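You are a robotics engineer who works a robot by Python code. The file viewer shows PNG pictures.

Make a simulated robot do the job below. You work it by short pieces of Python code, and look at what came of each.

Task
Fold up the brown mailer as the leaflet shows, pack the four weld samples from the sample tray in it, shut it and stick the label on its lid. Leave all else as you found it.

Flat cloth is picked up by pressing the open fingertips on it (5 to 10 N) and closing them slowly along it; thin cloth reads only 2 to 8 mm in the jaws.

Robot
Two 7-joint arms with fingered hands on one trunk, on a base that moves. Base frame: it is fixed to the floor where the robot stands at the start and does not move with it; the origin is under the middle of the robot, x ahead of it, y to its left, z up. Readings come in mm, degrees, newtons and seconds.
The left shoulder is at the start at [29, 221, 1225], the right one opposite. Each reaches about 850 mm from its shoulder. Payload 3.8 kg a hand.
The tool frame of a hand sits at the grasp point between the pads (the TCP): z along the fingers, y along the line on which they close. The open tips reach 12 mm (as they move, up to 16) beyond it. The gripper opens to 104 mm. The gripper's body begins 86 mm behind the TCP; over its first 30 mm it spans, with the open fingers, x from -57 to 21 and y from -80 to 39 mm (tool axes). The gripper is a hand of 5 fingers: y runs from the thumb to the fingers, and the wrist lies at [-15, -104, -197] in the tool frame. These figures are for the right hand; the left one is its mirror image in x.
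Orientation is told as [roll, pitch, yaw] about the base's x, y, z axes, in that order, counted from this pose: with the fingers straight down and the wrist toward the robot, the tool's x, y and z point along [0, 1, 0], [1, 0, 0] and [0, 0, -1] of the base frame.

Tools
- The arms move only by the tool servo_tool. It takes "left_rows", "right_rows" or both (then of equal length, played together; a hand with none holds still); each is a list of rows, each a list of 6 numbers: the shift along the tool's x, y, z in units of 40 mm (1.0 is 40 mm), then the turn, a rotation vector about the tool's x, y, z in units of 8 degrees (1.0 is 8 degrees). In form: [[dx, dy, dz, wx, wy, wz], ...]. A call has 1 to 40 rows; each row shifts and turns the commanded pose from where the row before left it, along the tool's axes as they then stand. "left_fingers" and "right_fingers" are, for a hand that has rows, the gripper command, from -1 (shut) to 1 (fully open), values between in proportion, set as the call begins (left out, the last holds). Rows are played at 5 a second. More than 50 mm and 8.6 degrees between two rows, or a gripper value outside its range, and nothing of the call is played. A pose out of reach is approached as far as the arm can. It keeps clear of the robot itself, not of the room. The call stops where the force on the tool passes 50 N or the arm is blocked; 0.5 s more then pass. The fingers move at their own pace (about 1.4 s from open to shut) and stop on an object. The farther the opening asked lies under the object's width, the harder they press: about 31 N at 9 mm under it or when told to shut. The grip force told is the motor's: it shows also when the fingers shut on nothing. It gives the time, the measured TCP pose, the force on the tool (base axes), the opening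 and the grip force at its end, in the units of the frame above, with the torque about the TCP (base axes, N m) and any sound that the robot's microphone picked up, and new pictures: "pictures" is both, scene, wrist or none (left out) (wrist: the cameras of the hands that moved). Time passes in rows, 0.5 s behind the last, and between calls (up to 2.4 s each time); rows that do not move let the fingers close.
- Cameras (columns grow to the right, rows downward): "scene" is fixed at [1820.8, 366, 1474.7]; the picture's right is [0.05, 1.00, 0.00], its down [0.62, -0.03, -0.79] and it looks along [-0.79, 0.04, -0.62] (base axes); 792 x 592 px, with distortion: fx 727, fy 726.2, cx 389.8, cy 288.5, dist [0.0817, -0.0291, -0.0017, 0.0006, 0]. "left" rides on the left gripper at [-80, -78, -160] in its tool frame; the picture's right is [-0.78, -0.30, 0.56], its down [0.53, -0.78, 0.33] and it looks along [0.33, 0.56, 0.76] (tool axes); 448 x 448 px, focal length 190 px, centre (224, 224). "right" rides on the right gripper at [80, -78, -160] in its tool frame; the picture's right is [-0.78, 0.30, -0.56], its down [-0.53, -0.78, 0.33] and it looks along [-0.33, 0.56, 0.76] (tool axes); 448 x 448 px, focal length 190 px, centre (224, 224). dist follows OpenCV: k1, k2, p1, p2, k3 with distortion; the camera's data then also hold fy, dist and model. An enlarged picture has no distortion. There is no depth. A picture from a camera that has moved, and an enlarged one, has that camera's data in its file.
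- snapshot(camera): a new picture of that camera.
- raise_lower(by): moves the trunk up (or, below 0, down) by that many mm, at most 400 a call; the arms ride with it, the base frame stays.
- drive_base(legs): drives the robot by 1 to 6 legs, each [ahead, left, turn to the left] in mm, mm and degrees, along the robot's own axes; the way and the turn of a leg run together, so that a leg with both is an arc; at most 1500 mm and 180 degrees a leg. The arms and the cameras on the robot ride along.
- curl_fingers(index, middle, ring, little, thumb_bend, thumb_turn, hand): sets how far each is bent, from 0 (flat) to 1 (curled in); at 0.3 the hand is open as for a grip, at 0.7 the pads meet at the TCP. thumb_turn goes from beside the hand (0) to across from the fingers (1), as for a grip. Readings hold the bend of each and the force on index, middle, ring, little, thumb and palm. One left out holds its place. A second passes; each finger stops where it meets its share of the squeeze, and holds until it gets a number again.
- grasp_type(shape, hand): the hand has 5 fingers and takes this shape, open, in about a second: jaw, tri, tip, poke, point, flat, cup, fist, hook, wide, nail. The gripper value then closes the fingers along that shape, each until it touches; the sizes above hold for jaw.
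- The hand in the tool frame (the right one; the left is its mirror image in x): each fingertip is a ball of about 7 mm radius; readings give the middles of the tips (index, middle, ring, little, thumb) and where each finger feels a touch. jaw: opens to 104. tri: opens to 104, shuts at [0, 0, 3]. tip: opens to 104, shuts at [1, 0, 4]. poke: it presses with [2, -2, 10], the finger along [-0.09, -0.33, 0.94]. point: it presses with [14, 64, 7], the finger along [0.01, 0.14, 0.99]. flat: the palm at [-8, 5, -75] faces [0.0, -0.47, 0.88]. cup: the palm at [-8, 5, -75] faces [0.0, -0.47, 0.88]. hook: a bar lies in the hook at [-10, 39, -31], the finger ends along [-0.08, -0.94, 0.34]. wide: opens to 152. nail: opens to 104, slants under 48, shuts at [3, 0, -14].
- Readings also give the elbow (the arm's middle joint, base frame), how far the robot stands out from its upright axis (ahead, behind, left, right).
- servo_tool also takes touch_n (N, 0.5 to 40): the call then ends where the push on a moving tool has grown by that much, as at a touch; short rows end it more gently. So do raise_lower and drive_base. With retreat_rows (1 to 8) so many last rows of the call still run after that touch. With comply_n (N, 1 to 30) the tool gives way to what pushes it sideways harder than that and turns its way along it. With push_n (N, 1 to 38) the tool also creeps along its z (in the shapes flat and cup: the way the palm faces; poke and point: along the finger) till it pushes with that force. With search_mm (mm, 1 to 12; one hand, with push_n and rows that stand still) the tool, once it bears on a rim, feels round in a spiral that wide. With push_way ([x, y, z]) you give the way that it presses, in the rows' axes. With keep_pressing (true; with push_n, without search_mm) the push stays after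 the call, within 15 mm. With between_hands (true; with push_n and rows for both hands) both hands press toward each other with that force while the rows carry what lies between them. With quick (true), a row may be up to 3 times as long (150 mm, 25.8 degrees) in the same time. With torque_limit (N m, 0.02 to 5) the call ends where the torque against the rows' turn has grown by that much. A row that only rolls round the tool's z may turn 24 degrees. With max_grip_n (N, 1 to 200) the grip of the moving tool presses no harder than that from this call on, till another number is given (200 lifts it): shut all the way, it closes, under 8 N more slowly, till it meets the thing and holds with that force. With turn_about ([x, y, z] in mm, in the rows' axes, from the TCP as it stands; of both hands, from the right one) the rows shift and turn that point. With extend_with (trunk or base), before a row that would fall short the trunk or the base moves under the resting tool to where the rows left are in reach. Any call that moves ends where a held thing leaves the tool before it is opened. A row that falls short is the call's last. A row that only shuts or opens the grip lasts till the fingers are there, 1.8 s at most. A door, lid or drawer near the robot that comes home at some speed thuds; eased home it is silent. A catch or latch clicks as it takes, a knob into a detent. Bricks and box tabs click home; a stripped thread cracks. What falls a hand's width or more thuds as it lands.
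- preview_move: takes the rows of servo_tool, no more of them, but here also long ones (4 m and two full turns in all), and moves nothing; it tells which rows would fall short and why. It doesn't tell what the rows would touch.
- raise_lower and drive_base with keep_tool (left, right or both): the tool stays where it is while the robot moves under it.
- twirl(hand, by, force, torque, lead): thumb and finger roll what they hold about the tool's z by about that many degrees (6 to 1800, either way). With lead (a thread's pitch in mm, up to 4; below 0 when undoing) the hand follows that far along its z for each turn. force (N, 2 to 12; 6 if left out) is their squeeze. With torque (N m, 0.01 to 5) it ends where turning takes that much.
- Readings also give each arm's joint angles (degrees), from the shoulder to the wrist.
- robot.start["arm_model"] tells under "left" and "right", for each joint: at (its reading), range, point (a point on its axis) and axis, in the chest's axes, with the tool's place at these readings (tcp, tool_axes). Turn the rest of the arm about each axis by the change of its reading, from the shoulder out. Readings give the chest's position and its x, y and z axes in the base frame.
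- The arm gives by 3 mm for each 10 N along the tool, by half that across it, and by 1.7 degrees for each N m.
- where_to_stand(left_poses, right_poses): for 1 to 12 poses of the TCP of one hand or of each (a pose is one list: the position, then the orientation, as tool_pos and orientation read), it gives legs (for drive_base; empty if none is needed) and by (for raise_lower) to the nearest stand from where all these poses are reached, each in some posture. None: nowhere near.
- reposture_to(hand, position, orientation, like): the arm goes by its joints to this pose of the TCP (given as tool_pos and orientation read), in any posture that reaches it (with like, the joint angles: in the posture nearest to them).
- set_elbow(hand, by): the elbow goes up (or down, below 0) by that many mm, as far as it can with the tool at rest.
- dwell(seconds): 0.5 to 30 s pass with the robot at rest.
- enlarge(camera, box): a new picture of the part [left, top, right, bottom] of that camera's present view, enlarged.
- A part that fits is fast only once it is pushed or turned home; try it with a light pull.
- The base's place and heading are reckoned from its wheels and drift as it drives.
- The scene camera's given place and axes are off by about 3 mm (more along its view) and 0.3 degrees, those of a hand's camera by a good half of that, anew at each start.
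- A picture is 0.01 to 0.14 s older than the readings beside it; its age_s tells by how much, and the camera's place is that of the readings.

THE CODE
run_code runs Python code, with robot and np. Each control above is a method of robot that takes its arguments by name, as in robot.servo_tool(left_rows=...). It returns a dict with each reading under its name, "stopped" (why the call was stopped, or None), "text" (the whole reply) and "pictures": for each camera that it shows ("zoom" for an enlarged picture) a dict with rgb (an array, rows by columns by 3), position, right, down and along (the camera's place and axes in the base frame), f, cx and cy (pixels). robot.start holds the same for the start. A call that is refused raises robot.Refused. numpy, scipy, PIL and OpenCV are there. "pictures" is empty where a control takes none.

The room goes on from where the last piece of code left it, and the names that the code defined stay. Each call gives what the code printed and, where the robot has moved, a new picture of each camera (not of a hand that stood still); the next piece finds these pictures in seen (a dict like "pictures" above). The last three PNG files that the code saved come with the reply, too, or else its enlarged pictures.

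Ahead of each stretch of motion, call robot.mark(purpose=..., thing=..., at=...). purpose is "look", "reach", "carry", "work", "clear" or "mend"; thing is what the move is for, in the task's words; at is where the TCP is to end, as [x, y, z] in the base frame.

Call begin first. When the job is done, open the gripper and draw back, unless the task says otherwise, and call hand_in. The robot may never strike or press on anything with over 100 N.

Request:
begin()

```text
The code runs in /workdir/runs/start0.
t: 0.0
left_tool_pos: [467.7, 361.5, 999.3]
left_orientation: [0.0, 0.1, -0.1]
left_ft_force: [-0.4, 0.4, -1.1]
left_wrist_torque: [0.02, 0.01, 0.01]
left_finger_gap: 103.6
left_gripper_force: 0.0
left_shape: jaw
left_bend: [0.3, 0.3, 0.3, 0.3, 0.3, 0.97]
left_finger forces: [0.0, 0.0, 0.0, 0.0, 0.0, 0.0]
left_fingertips: [[-5.6, 57.6, 2.8], [11.1, 58.9, 4.3], [28.2, 60.1, 0.1], [42.2, 57.3, -18.9], [-0.6, -58.9, 2.0]]
left_joint angles: [13.7, 36.4, 12.9, 118.3, 38.2, -93.1, 7.1]
left_elbow: [99.7, 401.3, 1004.8]
right_tool_pos: [589.7, -83.5, 1020.6]
right_orientation: [0.1, 0.0, -0.1]
right_ft_force: [-0.6, -0.5, -0.1]
right_wrist_torque: [0.0, -0.02, -0.03]
right_finger_gap: 103.7
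right_gripper_force: 0.0
right_shape: jaw
right_bend: [0.3, 0.3, 0.3, 0.3, 0.3, 0.97]
right_finger forces: [0.1, 0.1, 0.0, 0.0, 0.0, 0.1]
right_fingertips: [[5.8, 57.9, 2.7], [-10.6, 58.1, 4.0], [-28.2, 59.1, -0.4], [-42.7, 56.9, -18.8], [-0.3, -57.7, 2.0]]
right_joint angles: [71.8, 30.0, -62.6, 92.5, 41.2, -83.5, 52.6]
right_elbow: [281.6, -343.6, 1136.2]
trunk travel left (down, up): [-299.0, 157.0]
robot x, y, heading: [0.1, 4.0, -0.1]
stands out: [666.0, 321.0, 469.0, 422.0]
chest position: [-9.4, 0.2, 1227.8]
chest axes: [[0.9978, 0.0, -0.0668], [0.0, 1.0, -0.0001], [0.0668, 0.0001, 0.9978]]
at 0 s; pictures: scene, right, left
```

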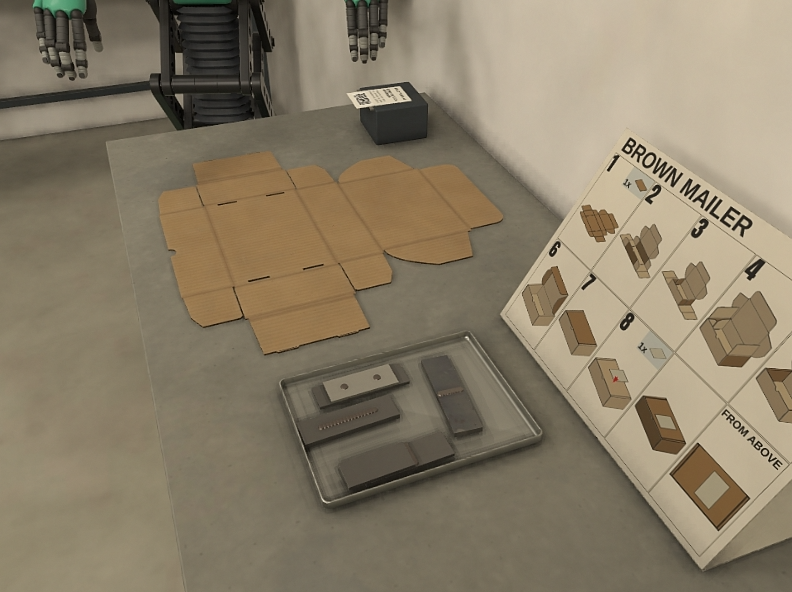

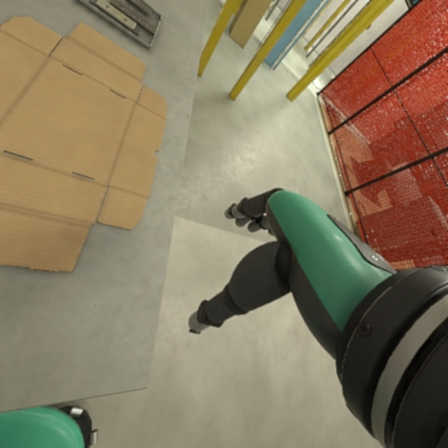

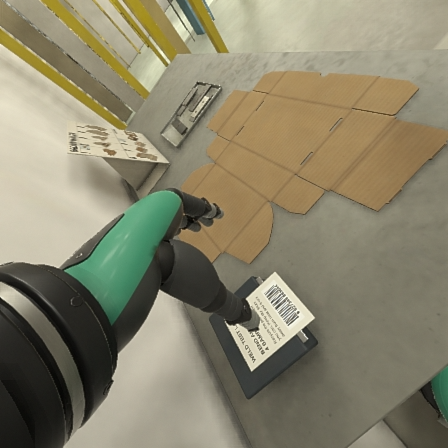

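```python
import numpy as np, cv2, json
from PIL import Image
print(robot.start.keys())
def save(p,name):
    Image.fromarray(p['rgb']).save(name)
r=robot.enlarge(camera='scene',box=[500,120,792,412]); print(r['text']); save(r['pictures']['zoom'],'a.png')
r=robot.enlarge(camera='scene',box=[500,280,792,572]); save(r['pictures']['zoom'],'b.png')
r=robot.enlarge(camera='scene',box=[140,70,520,370]); save(r['pictures']['zoom'],'c.png')
print({k:v for k,v in r['pictures']['zoom'].items() if k!='rgb'}, r['pictures']['zoom']['rgb'].shape)
print(robot.start['arm_model'])
print(robot.start['text'])
```

```text
dict_keys(['stopped', 'text', 't', 'left_tool_pos', 'left_orientation', 'left_ft_force', 'left_wrist_torque', 'left_finger_gap', 'left_gripper_force', 'left_shape', 'left_bend', 'left_finger forces', 'left_fingertips', 'left_joint angles', 'left_elbow', 'right_tool_pos', 'right_orientation', 'right_ft_force', 'right_wrist_torque', 'right_finger_gap', 'right_gripper_force', 'right_shape', 'right_bend', 'right_finger forces', 'right_fingertips', 'right_joint angles', 'right_elbow', 'trunk travel left (down, up)', 'robot x, y, heading', 'stands out', 'chest position', 'chest axes', 'pictures', 'arm_model'])
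2.02 times; it has an f, cx and cy of its own
{'position': array([1820.8,  366. , 1474.7]), 'right': array([0.0458, 0.999 , 0.    ]), 'down': array([ 0.6169, -0.0283, -0.7865]), 'along': array([-0.7857,  0.036 , -0.6176]), 'f': 1431.7, 'cx': 511.9, 'cy': 426.9, 'age_s': 0.091} (588, 792, 3)
{'left': {'at': [13.73, 36.42, 12.91, 118.34, 38.16, -93.05, 7.1], 'range': [[-66.0, 170.0], [-23.0, 147.0], [-147.0, 147.0], [2.0, 144.0], [-164.0, 164.0], [-115.0, 115.0], [-172.0, 172.0]], 'point': [[39.7, 152.0, 0.3], [39.7, 221.0, 0.3], [56.5, 273.0, -68.2], [122.6, 399.7, -217.3], [215.5, 404.7, -160.4], [374.9, 377.2, -6.9], [410.9, 377.2, -48.5]], 'axis': [[0.0, -1.0, -0.0001], [0.9714, 0.0, 0.2376], [-0.1912, -0.5938, 0.7816], [0.3545, -0.7843, -0.5091], [-0.7149, 0.1236, -0.6883], [-0.0936, -0.9923, -0.081], [-0.6539, -0.0001, 0.7566]], 'slides': [False, False, False, False, False, False, False], 'tcp': [492.3, 362.2, -196.7], 'tool_axes': [[0.0, 1.0, 0.0001], [0.9978, 0.0, 0.0669], [0.0669, 0.0001, -0.9978]]}, 'right': {'at': [71.76, 30.05, -62.65, 92.45, 41.19, -83.52, 52.62], 'range': [[-66.0, 170.0], [-23.0, 147.0], [-147.0, 147.0], [2.0, 144.0], [-164.0, 164.0], [-115.0, 115.0], [-172.0, 172.0]], 'point': [[39.7, -152.2, 0.2], [39.7, -221.2, 0.2], [111.7, -265.0, -23.5], [296.6, -344.6, -70.0], [377.2, -275.6, -45.3], [495.5, -99.5, 23.6], [531.5, -99.5, -18.1]], 'axis': [[0.0, -1.0, -0.0001], [-0.3128, 0.0001, -0.9498], [0.8222, -0.5007, -0.2708], [0.0593, -0.3977, 0.9156], [0.5304, 0.7895, 0.3086], [0.6015, -0.6071, 0.5193], [0.6534, -0.0002, -0.757]], 'slides': [False, False, False, False, False, False, False], 'tcp': [612.8, -84.6, -166.3], 'tool_axes': [[0.0, 1.0, -0.0002], [0.9978, 0.0, 0.0662], [0.0662, -0.0002, -0.9978]]}}
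t: 0.0
left_tool_pos: [467.7, 361.5, 999.3]
left_orientation: [0.0, 0.1, -0.1]
left_ft_force: [-0.4, 0.4, -1.1]
left_wrist_torque: [0.02, 0.01, 0.01]
left_finger_gap: 103.6
left_gripper_force: 0.0
left_shape: jaw
left_bend: [0.3, 0.3, 0.3, 0.3, 0.3, 0.97]
left_finger forces: [0.0, 0.0, 0.0, 0.0, 0.0, 0.0]
left_fingertips: [[-5.6, 57.6, 2.8], [11.1, 58.9, 4.3], [28.2, 60.1, 0.1], [42.2, 57.3, -18.9], [-0.6, -58.9, 2.0]]
left_joint angles: [13.7, 36.4, 12.9, 118.3, 38.2, -93.1, 7.1]
left_elbow: [99.7, 401.3, 1004.8]
right_tool_pos: [589.7, -83.5, 1020.6]
right_orientation: [0.1, 0.0, -0.1]
right_ft_force: [-0.6, -0.5, -0.1]
right_wrist_torque: [0.0, -0.02, -0.03]
right_finger_gap: 103.7
right_gripper_force: 0.0
right_shape: jaw
right_bend: [0.3, 0.3, 0.3, 0.3, 0.3, 0.97]
right_finger forces: [0.1, 0.1, 0.0, 0.0, 0.0, 0.1]
right_fingertips: [[5.8, 57.9, 2.7], [-10.6, 58.1, 4.0], [-28.2, 59.1, -0.4], [-42.7, 56.9, -18.8], [-0.3, -57.7, 2.0]]
right_joint angles: [71.8, 30.0, -62.6, 92.5, 41.2, -83.5, 52.6]
right_elbow: [281.6, -343.6, 1136.2]
trunk travel left (down, up): [-299.0, 157.0]
robot x, y, heading: [0.1, 4.0, -0.1]
stands out: [666.0, 321.0, 469.0, 422.0]
chest position: [-9.4, 0.2, 1227.8]
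chest axes: [[0.9978, 0.0, -0.0668], [0.0, 1.0, -0.0001], [0.0668, 0.0001, 0.9978]]
at 0 s; pictures: a.png, b.png, c.png
```

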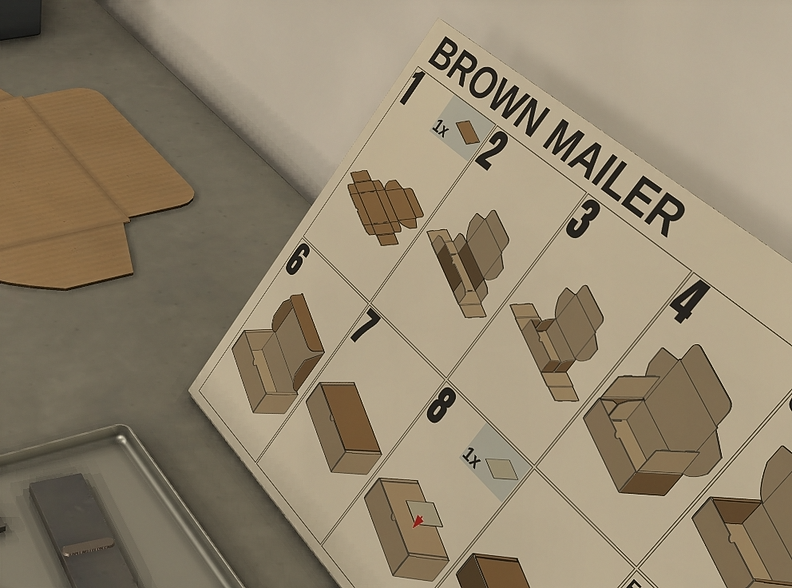

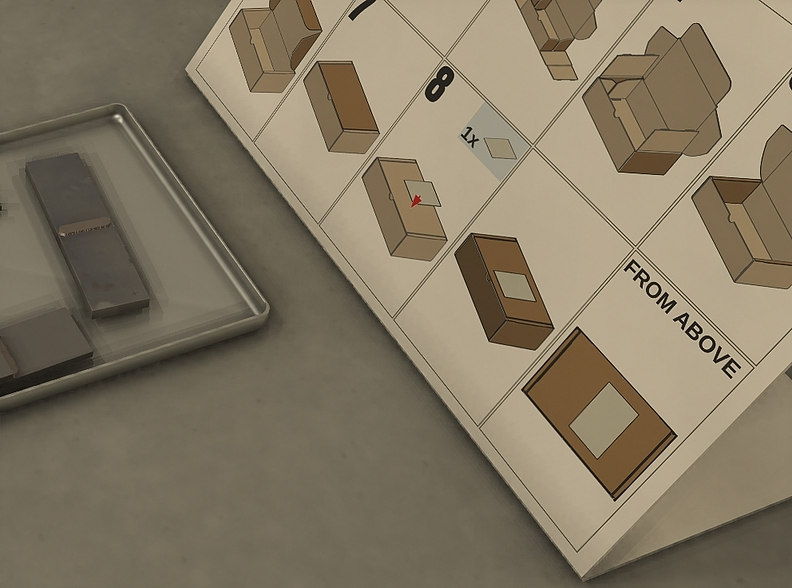

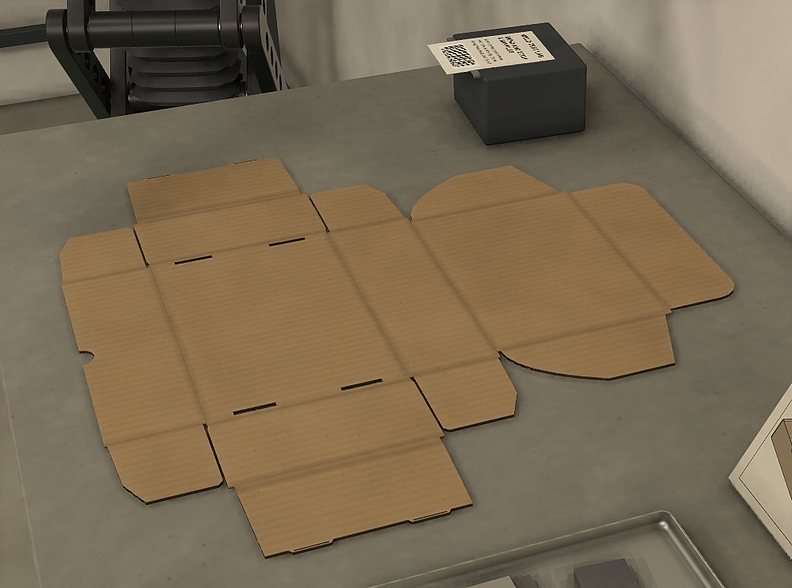

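```python
def zoom(box,cam='scene'):
    return robot.enlarge(camera=cam,box=box)['pictures']['zoom']
ims=[]
for b in [[600,210,690,300],[645,245,735,335],[685,275,790,380],[730,340,792,440],[505,250,590,335],[540,290,620,370]]:
    z=zoom(b); print({k:v for k,v in z.items() if k!='rgb'}, z['rgb'].shape)
    ims.append(z['rgb'])
def tile(ims,nc,w=None):
    h=max(i.shape[0] for i in ims); w=max(i.shape[1] for i in ims)
    nr=(len(ims)+nc-1)//nc
    out=np.zeros((h*nr,w*nc,3),np.uint8)
    for k,i in enumerate(ims):
        r,c=divmod(k,nc); out[r*h:r*h+i.shape[0],c*w:c*w+i.shape[1]]=i
    return out
Image.fromarray(tile(ims[:2],2)).save('a.png')
Image.fromarray(tile(ims[2:4],2)).save('b.png')
Image.fromarray(tile(ims[4:],2)).save('c.png')
```

```text
{'position': array([1820.8,  366. , 1474.7]), 'right': array([0.0458, 0.999 , 0.    ]), 'down': array([ 0.6169, -0.0283, -0.7865]), 'along': array([-0.7857,  0.036 , -0.6176]), 'f': 4779.6, 'cx': -1263.2, 'cy': 511.7, 'age_s': 0.091} (588, 792, 3)
{'position': array([1820.8,  366. , 1474.7]), 'right': array([0.0458, 0.999 , 0.    ]), 'down': array([ 0.6169, -0.0283, -0.7865]), 'along': array([-0.7857,  0.036 , -0.6176]), 'f': 4792.9, 'cx': -1555.1, 'cy': 282.8, 'age_s': 0.091} (588, 792, 3)
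{'position': array([1820.8,  366. , 1474.7]), 'right': array([0.0458, 0.999 , 0.    ]), 'down': array([ 0.6169, -0.0283, -0.7865]), 'along': array([-0.7857,  0.036 , -0.6176]), 'f': 4115.8, 'cx': -1521.3, 'cy': 74.5, 'age_s': 0.091} (588, 792, 3)
{'position': array([1820.8,  366. , 1474.7]), 'right': array([0.0458, 0.999 , 0.    ]), 'down': array([ 0.6169, -0.0283, -0.7865]), 'along': array([-0.7857,  0.036 , -0.6176]), 'f': 4343.3, 'cx': -1649.1, 'cy': -303.7, 'age_s': 0.091} (588, 792, 3)
{'position': array([1820.8,  366. , 1474.7]), 'right': array([0.0458, 0.999 , 0.    ]), 'down': array([ 0.6169, -0.0283, -0.7865]), 'along': array([-0.7857,  0.036 , -0.6176]), 'f': 5034.9, 'cx': -690.9, 'cy': 265.8, 'age_s': 0.091} (588, 792, 3)
{'position': array([1820.8,  366. , 1474.7]), 'right': array([0.0458, 0.999 , 0.    ]), 'down': array([ 0.6169, -0.0283, -0.7865]), 'along': array([-0.7857,  0.036 , -0.6176]), 'f': 5357.3, 'cx': -996.0, 'cy': -11.6, 'age_s': 0.091} (588, 792, 3)
at 0 s; pictures: a.png, b.png, c.png
```

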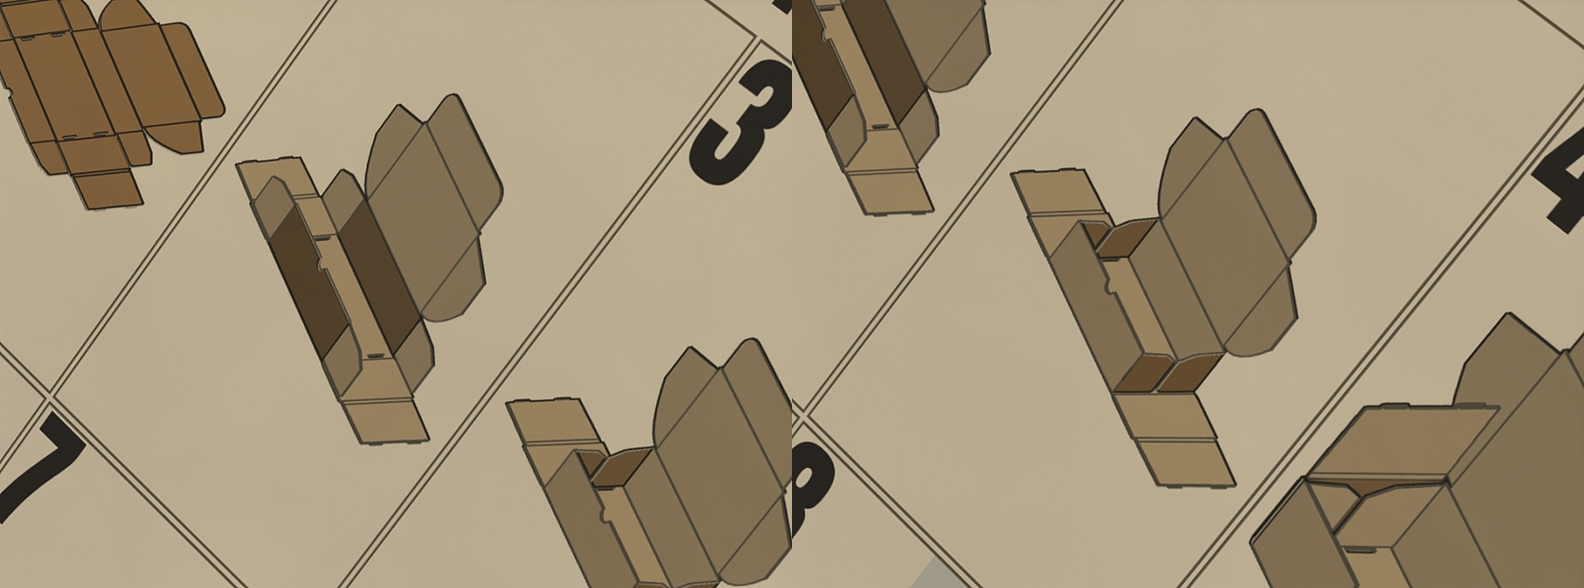

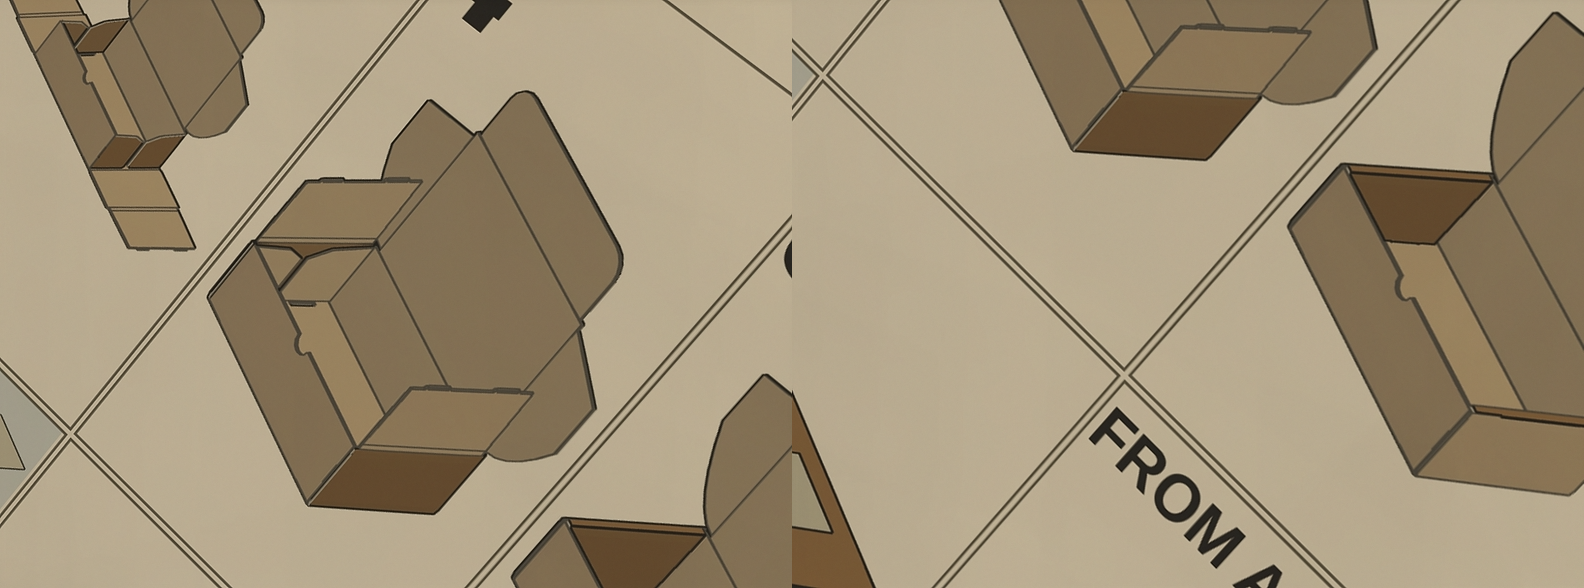

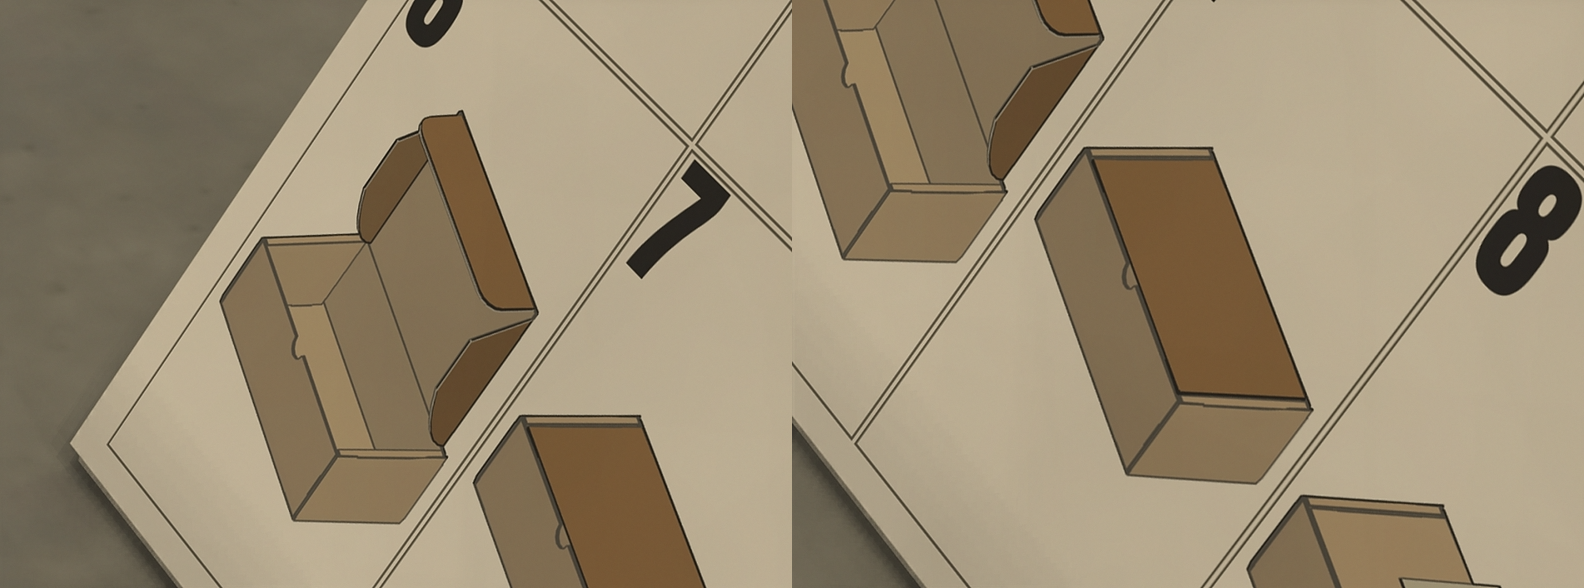

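```python
S0=robot.start['pictures']
for k,p in S0.items(): print(k,{a:b for a,b in p.items() if a!='rgb'})
def ray(p,u,v):
    if 'dist' in p and p['dist'] is not None:
        K=np.array([[p['f'],0,p['cx']],[0,p.get('fy',p['f']),p['cy']],[0,0,1]],float)
        x,y=cv2.undistortPoints(np.array([[[u,v]]],float),K,np.array(p['dist'],float))[0,0]
    else:
        x=(u-p['cx'])/p['f'];y=(v-p['cy'])/p['f']
    d=np.array(p['along'])+x*np.array(p['right'])+y*np.array(p['down'])
    return np.array(p['position'],float),d/np.linalg.norm(d)
def onz(p,u,v,z):
    o,d=ray(p,u,v); return o+d*(z-o[2])/d[2]
def proj(p,P):
    P=np.atleast_2d(np.array(P,float))-np.array(p['position'])
    Z=P@np.array(p['along']); x=P@np.array(p['right'])/Z; y=P@np.array(p['down'])/Z
    if 'dist' in p and p['dist'] is not None:
        k1,k2,p1,p2,k3=p['dist']; r2=x*x+y*y; k=1+k1*r2+k2*r2**2+k3*r2**3
        x,y=x*k+2*p1*x*y+p2*(r2+2*x*x), y*k+p1*(r2+2*y*y)+2*p2*x*y
    uv=np.stack([p['f']*x+p['cx'],p.get('fy',p['f'])*y+p['cy']],1)
    uv[Z<=0]=-1e4
    return uv
def tri(*obs):
    A=np.zeros((3,3));b=np.zeros(3);R=[]
    for p,u,v in obs:
        o,d=ray(p,u,v);M=np.eye(3)-np.outer(d,d);A+=M;b+=M@o;R.append((o,M))
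    X=np.linalg.solve(A,b)
    return X,[float(np.linalg.norm(M@(X-o))) for o,M in R]
def ortho(p,z,x0,x1,y0,y1,s=2):
    # picture: up=+x, left=+y
    xs=np.arange(x1,x0,-1/s); ys=np.arange(y1,y0,-1/s)
    X,Y=np.meshgrid(xs,ys,indexing='ij')
    uv=proj(p,np.stack([X.ravel(),Y.ravel(),np.full(X.size,z)],1)).astype(np.float32)
    return cv2.remap(p['rgb'],uv[:,0].reshape(X.shape),uv[:,1].reshape(X.shape),cv2.INTER_CUBIC)
zl=zoom([170,30,448,308],'left'); zr=zoom([0,0,290,290],'right'); zs=zoom([140,130,520,370])
save(zl,'a.png');save(zr,'b.png');save(zs,'c.png')
```

```text
scene {'position': array([1820.8,  366. , 1474.7]), 'right': array([0.0458, 0.999 , 0.    ]), 'down': array([ 0.6169, -0.0283, -0.7865]), 'along': array([-0.7857,  0.036 , -0.6176]), 'f': 727.0, 'cx': 389.8, 'cy': 288.5, 'fy': 726.2, 'dist': array([ 0.0817, -0.0291, -0.0017,  0.0006,  0.    ]), 'model': 'radial', 'age_s': 0.091}
right {'position': array([ 512.3,   -3.7, 1181.8]), 'right': array([ 0.2959, -0.7754,  0.5578]), 'down': array([-0.7769, -0.5351, -0.3317]), 'along': array([ 0.5557, -0.3352, -0.7608]), 'f': 189.5, 'cx': 224.0, 'cy': 224.0, 'age_s': 0.037}
left {'position': array([ 390.7,  281.4, 1157.4]), 'right': array([-0.2962, -0.776 , -0.5569]), 'down': array([-0.777 ,  0.5348, -0.3321]), 'along': array([ 0.5556,  0.3343, -0.7613]), 'f': 189.5, 'cx': 224.0, 'cy': 224.0, 'age_s': 0.045}
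at 0 s; pictures: a.png, b.png, c.png
```

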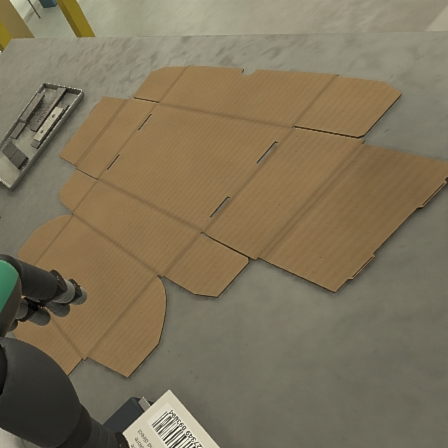

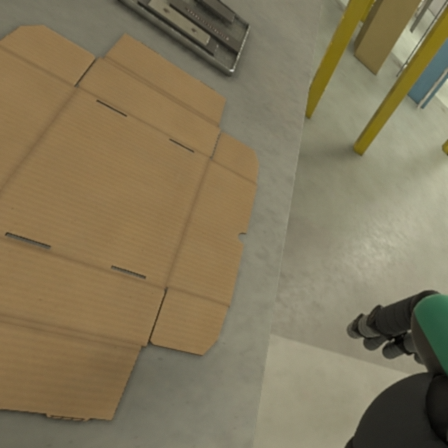

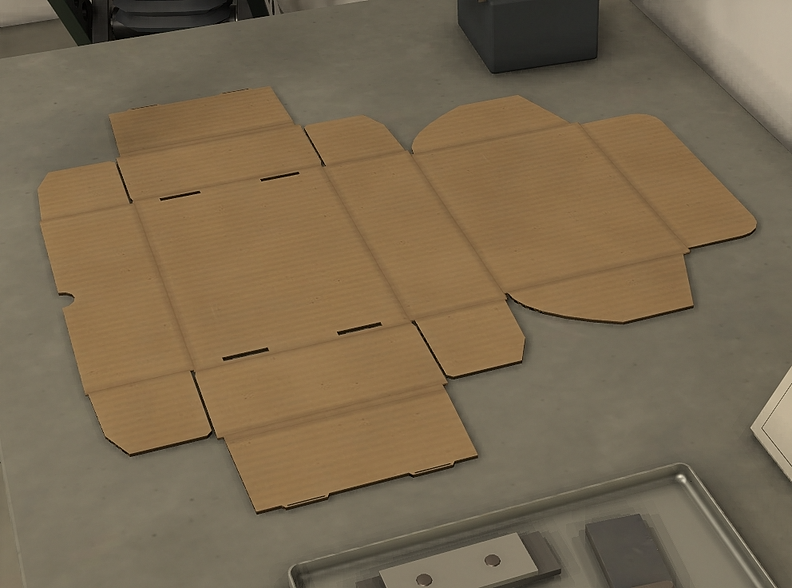

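```python
pts={'near-front slot':[(zs,180,195.5),(zr,128.5,272),(zl,267,152.5)],
'near-back slot':[(zs,280,176.5),(zr,28,240.5),(zl,219.5,206.5)],
'far-front':[(zs,245.5,354),(zr,182,145),(zl,145,121.5)],
'far-back':[(zs,359.5,328.5),(zr,111.5,107),(zl,113,161.5)]}
for k,o in pts.items(): print(k,tri(*o))
```

```text
near-front slot (array([699.63575379, 127.22667574, 797.70043126]), [3.03586350891749, 1.3565205731316217, 3.9985078612316682])
near-back slot (array([671.72836128, 209.55668187, 797.68880343]), [2.971279154351541, 2.39256346396913, 4.3666406013920955])
far-front (array([927.61201357, 204.7147068 , 799.43340652]), [2.2255149242364993, 2.335841987919079, 3.8089951029602775])
far-back (array([899.74848612, 287.30733892, 799.59993704]), [1.8611341465415263, 3.0420913959948663, 3.936284448070195])
at 0 s; pictures: none, as the robot has not moved
```

```python
def grid(img,x0,x1,y0,y1,s,step=50):
    img=np.ascontiguousarray(img.copy())
    for x in range(int(np.ceil(x0/step)*step),int(x1)+1,step):
        r=int(round((x1-x)*s)); cv2.line(img,(0,r),(img.shape[1],r),(0,255,255),1) if False else None
        cv2.putText(img,str(x),(2,r+4),0,0.4,(0,255,255),1)
        for y in range(int(np.ceil(y0/step)*step),int(y1)+1,step):
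            c=int(round((y1-y)*s)); cv2.drawMarker(img,(c,r),(0,255,255),cv2.MARKER_CROSS,5,1)
    for y in range(int(np.ceil(y0/step)*step),int(y1)+1,step):
        c=int(round((y1-y)*s)); cv2.putText(img,str(y),(c-12,12),0,0.4,(0,255,255),1)
    return img
def topv(p,z,x0,x1,y0,y1,s,step=50): return grid(ortho(p,z,x0,x1,y0,y1,s),x0,x1,y0,y1,s,step)
Image.fromarray(topv(S0['scene'],797,300,1500,-100,850,1)).save('a.png')
Image.fromarray(topv(zs,799,480,1120,20,620,1.8)).save('b.png')
Image.fromarray(np.hstack([topv(S0['right'],799,380,1120,-20,620,1.2),topv(S0['left'],799,380,1120,-20,620,1.2)])).save('c.png')
```

```text
at 0 s; pictures: a.png, b.png, c.png
```

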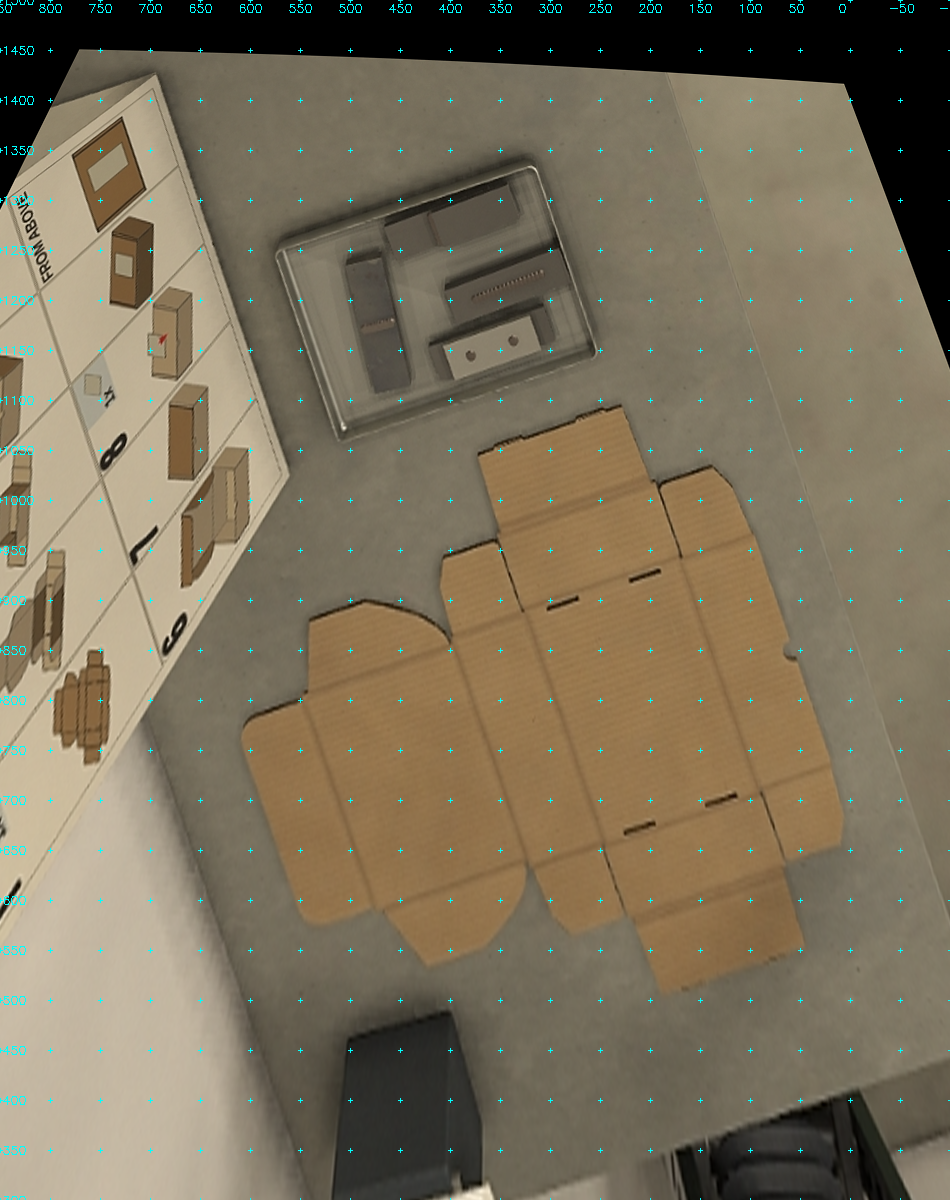

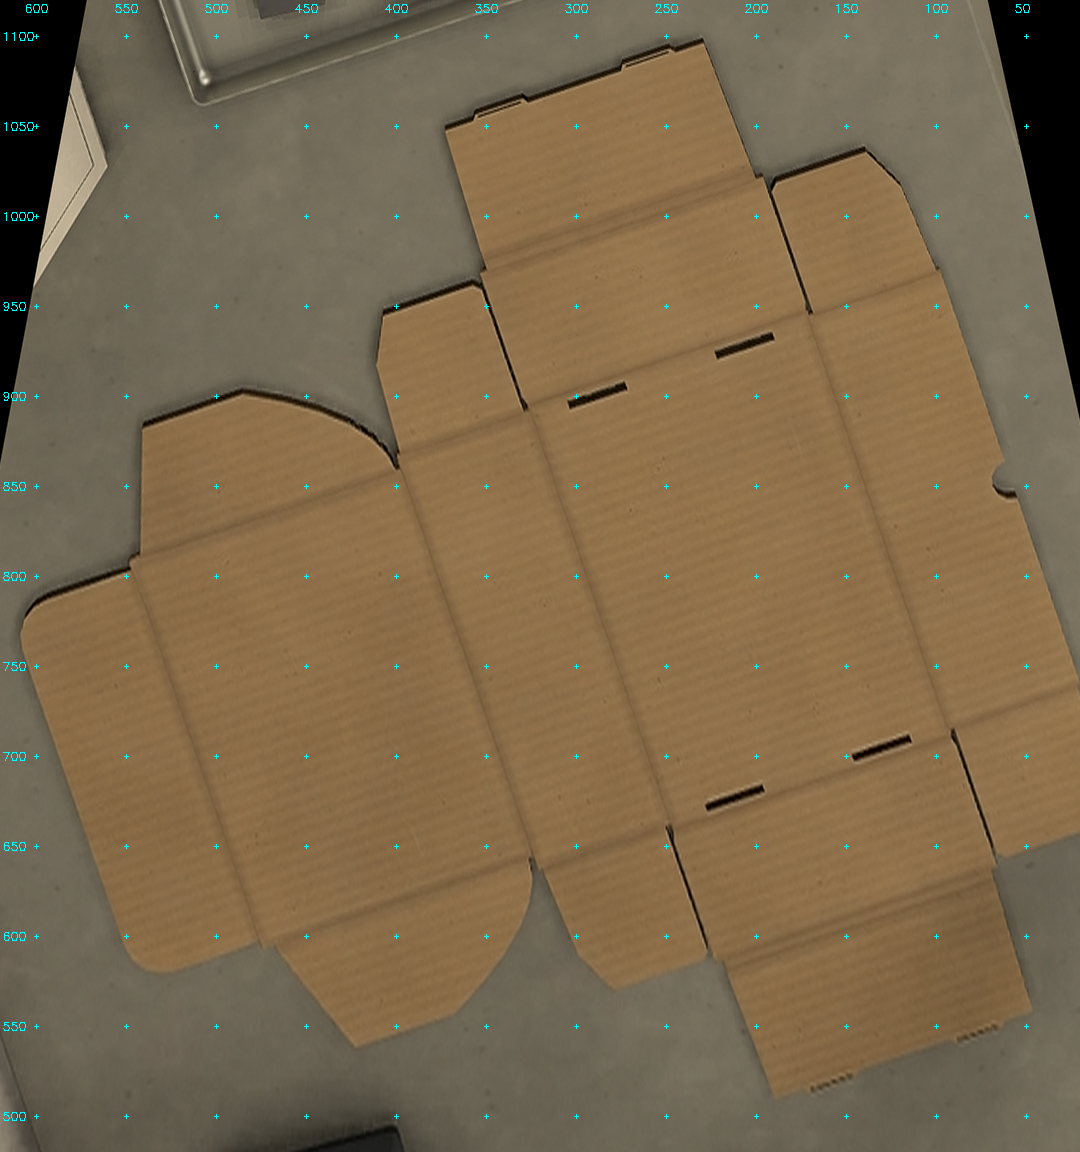

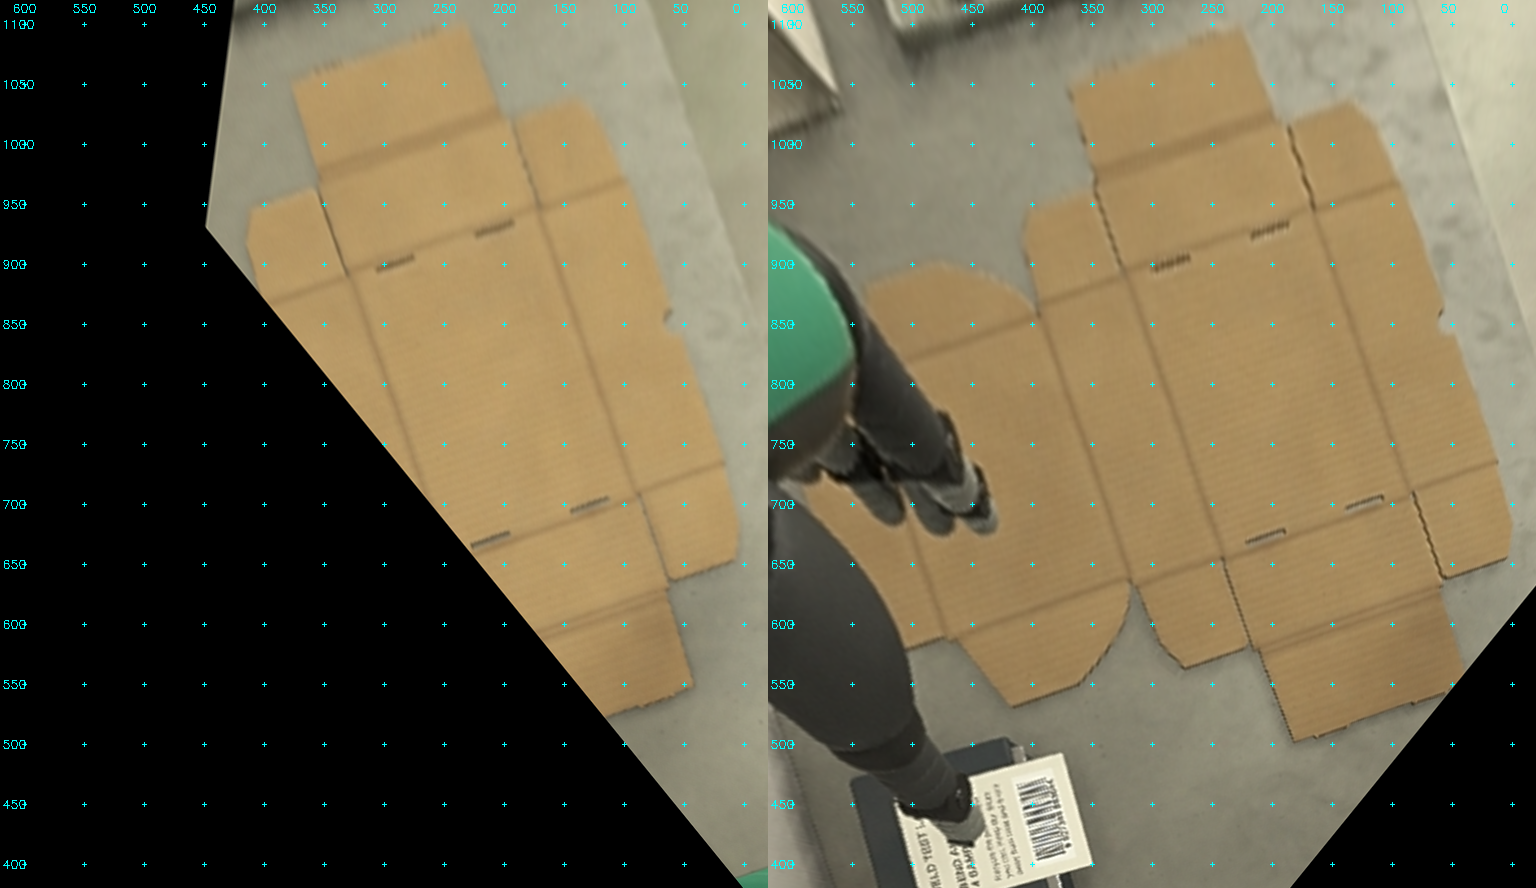

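```python
TH=np.radians(18.7); O=np.array([801.,209.,0.])
def Rz(a): return np.array([[np.cos(a),-np.sin(a),0],[np.sin(a),np.cos(a),0],[0,0,1]])
RB=Rz(TH)
def W(p): return O+np.asarray(p,float)@RB.T
def B(P): return (np.asarray(P,float)-O)@RB
def orthoB(p,z,u0,u1,v0,v1,s=2,step=20,g=True):
    us=np.arange(u0,u1,1/s); vs=np.arange(v1,v0,-1/s)
    V,U=np.meshgrid(vs,us,indexing='ij')
    uv=proj(p,W(np.stack([U.ravel(),V.ravel(),np.full(U.size,z)],1))).astype(np.float32)
    img=cv2.remap(p['rgb'],uv[:,0].reshape(U.shape),uv[:,1].reshape(U.shape),cv2.INTER_CUBIC)
    if g:
      for u in range(int(np.ceil(u0/step)*step),int(u1)+1,step):
        c=int(round((u-u0)*s)); cv2.putText(img,str(u),(c-12,12),0,0.38,(0,255,255),1)
        for v in range(int(np.ceil(v0/step)*step),int(v1)+1,step):
            r=int(round((v1-v)*s)); cv2.drawMarker(img,(c,r),(0,255,255),cv2.MARKER_CROSS,3,1)
      for v in range(int(np.ceil(v0/step)*step),int(v1)+1,step):
        r=int(round((v1-v)*s)); cv2.putText(img,str(v),(2,r+4),0,0.38,(0,255,255),1)
    return img
zs=zoom([145,135,515,365])
Image.fromarray(orthoB(zs,799,-320,320,-240,420,2)).save('a.png')
z1=zoom([235,275,385,365]); save(z1,'b.png')
z2=zoom([330,65,450,155]); save(z2,'c.png')
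```

```text
at 0 s; pictures: a.png, b.png, c.png
```

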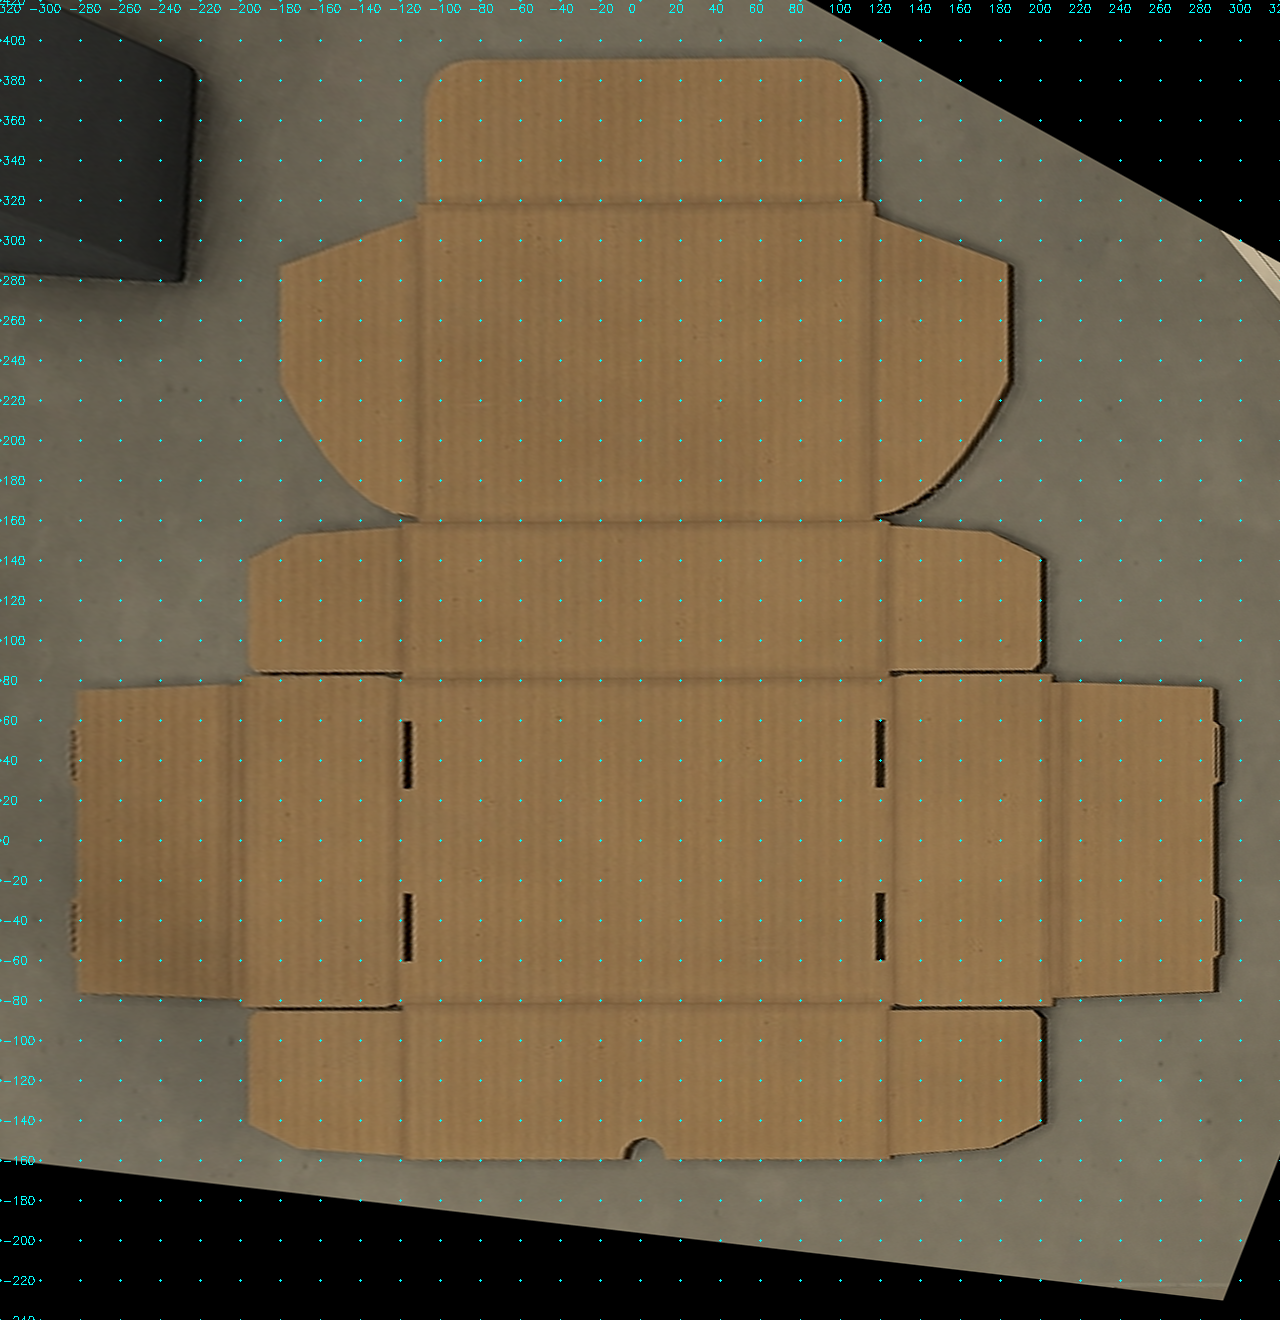

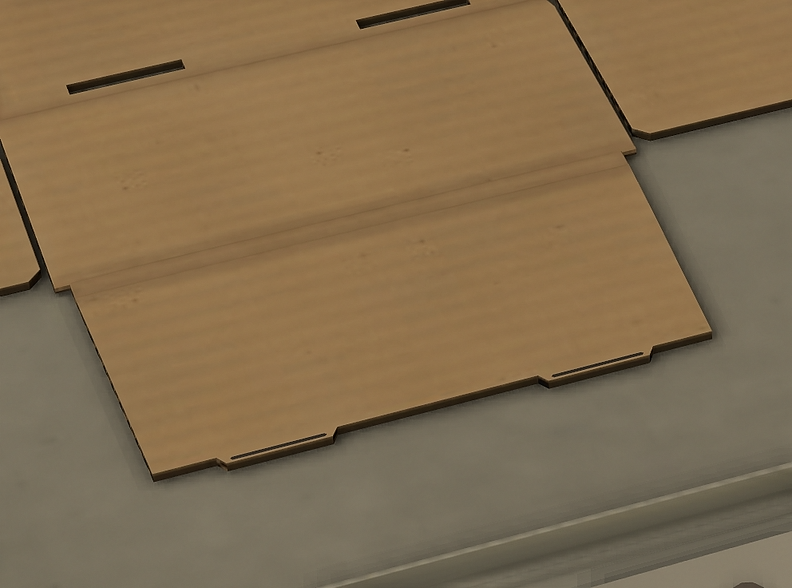

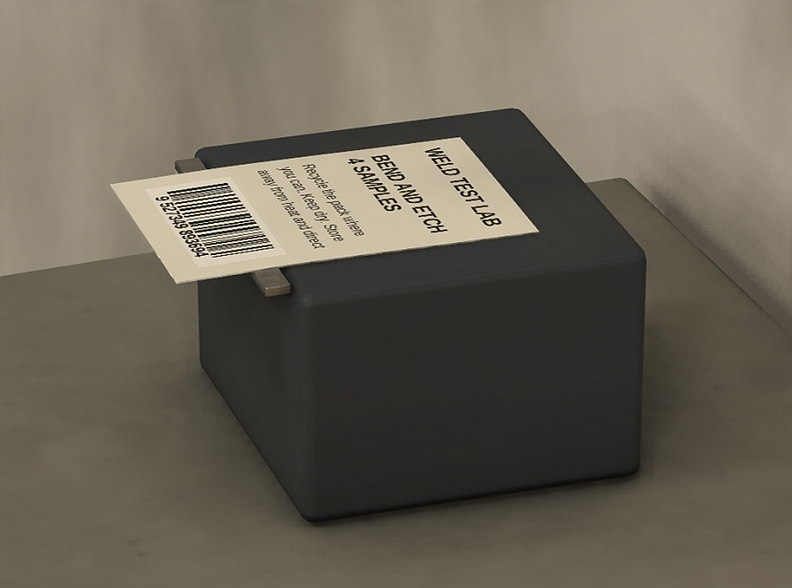

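```python
O=W([2.3,0,0]); print(O)
a=zoom([175,280,250,355],'right'); b=zoom([215,180,290,255],'right'); c=zoom([175,170,250,245],'left'); d=zoom([200,270,275,345],'left')
Image.fromarray(tile([a['rgb'],b['rgb'],c['rgb'],d['rgb']],2)).save('a.png')
a=zoom([10,0,130,95]); b=zoom([310,0,430,90])
Image.fromarray(tile([a['rgb'],b['rgb']],2)).save('b.png')
zt=zoom([275,320,550,515]); save(zt,'c.png')
```

```text
[803.17858364 209.73740988   0.        ]
at 0 s; pictures: a.png, b.png, c.png
```

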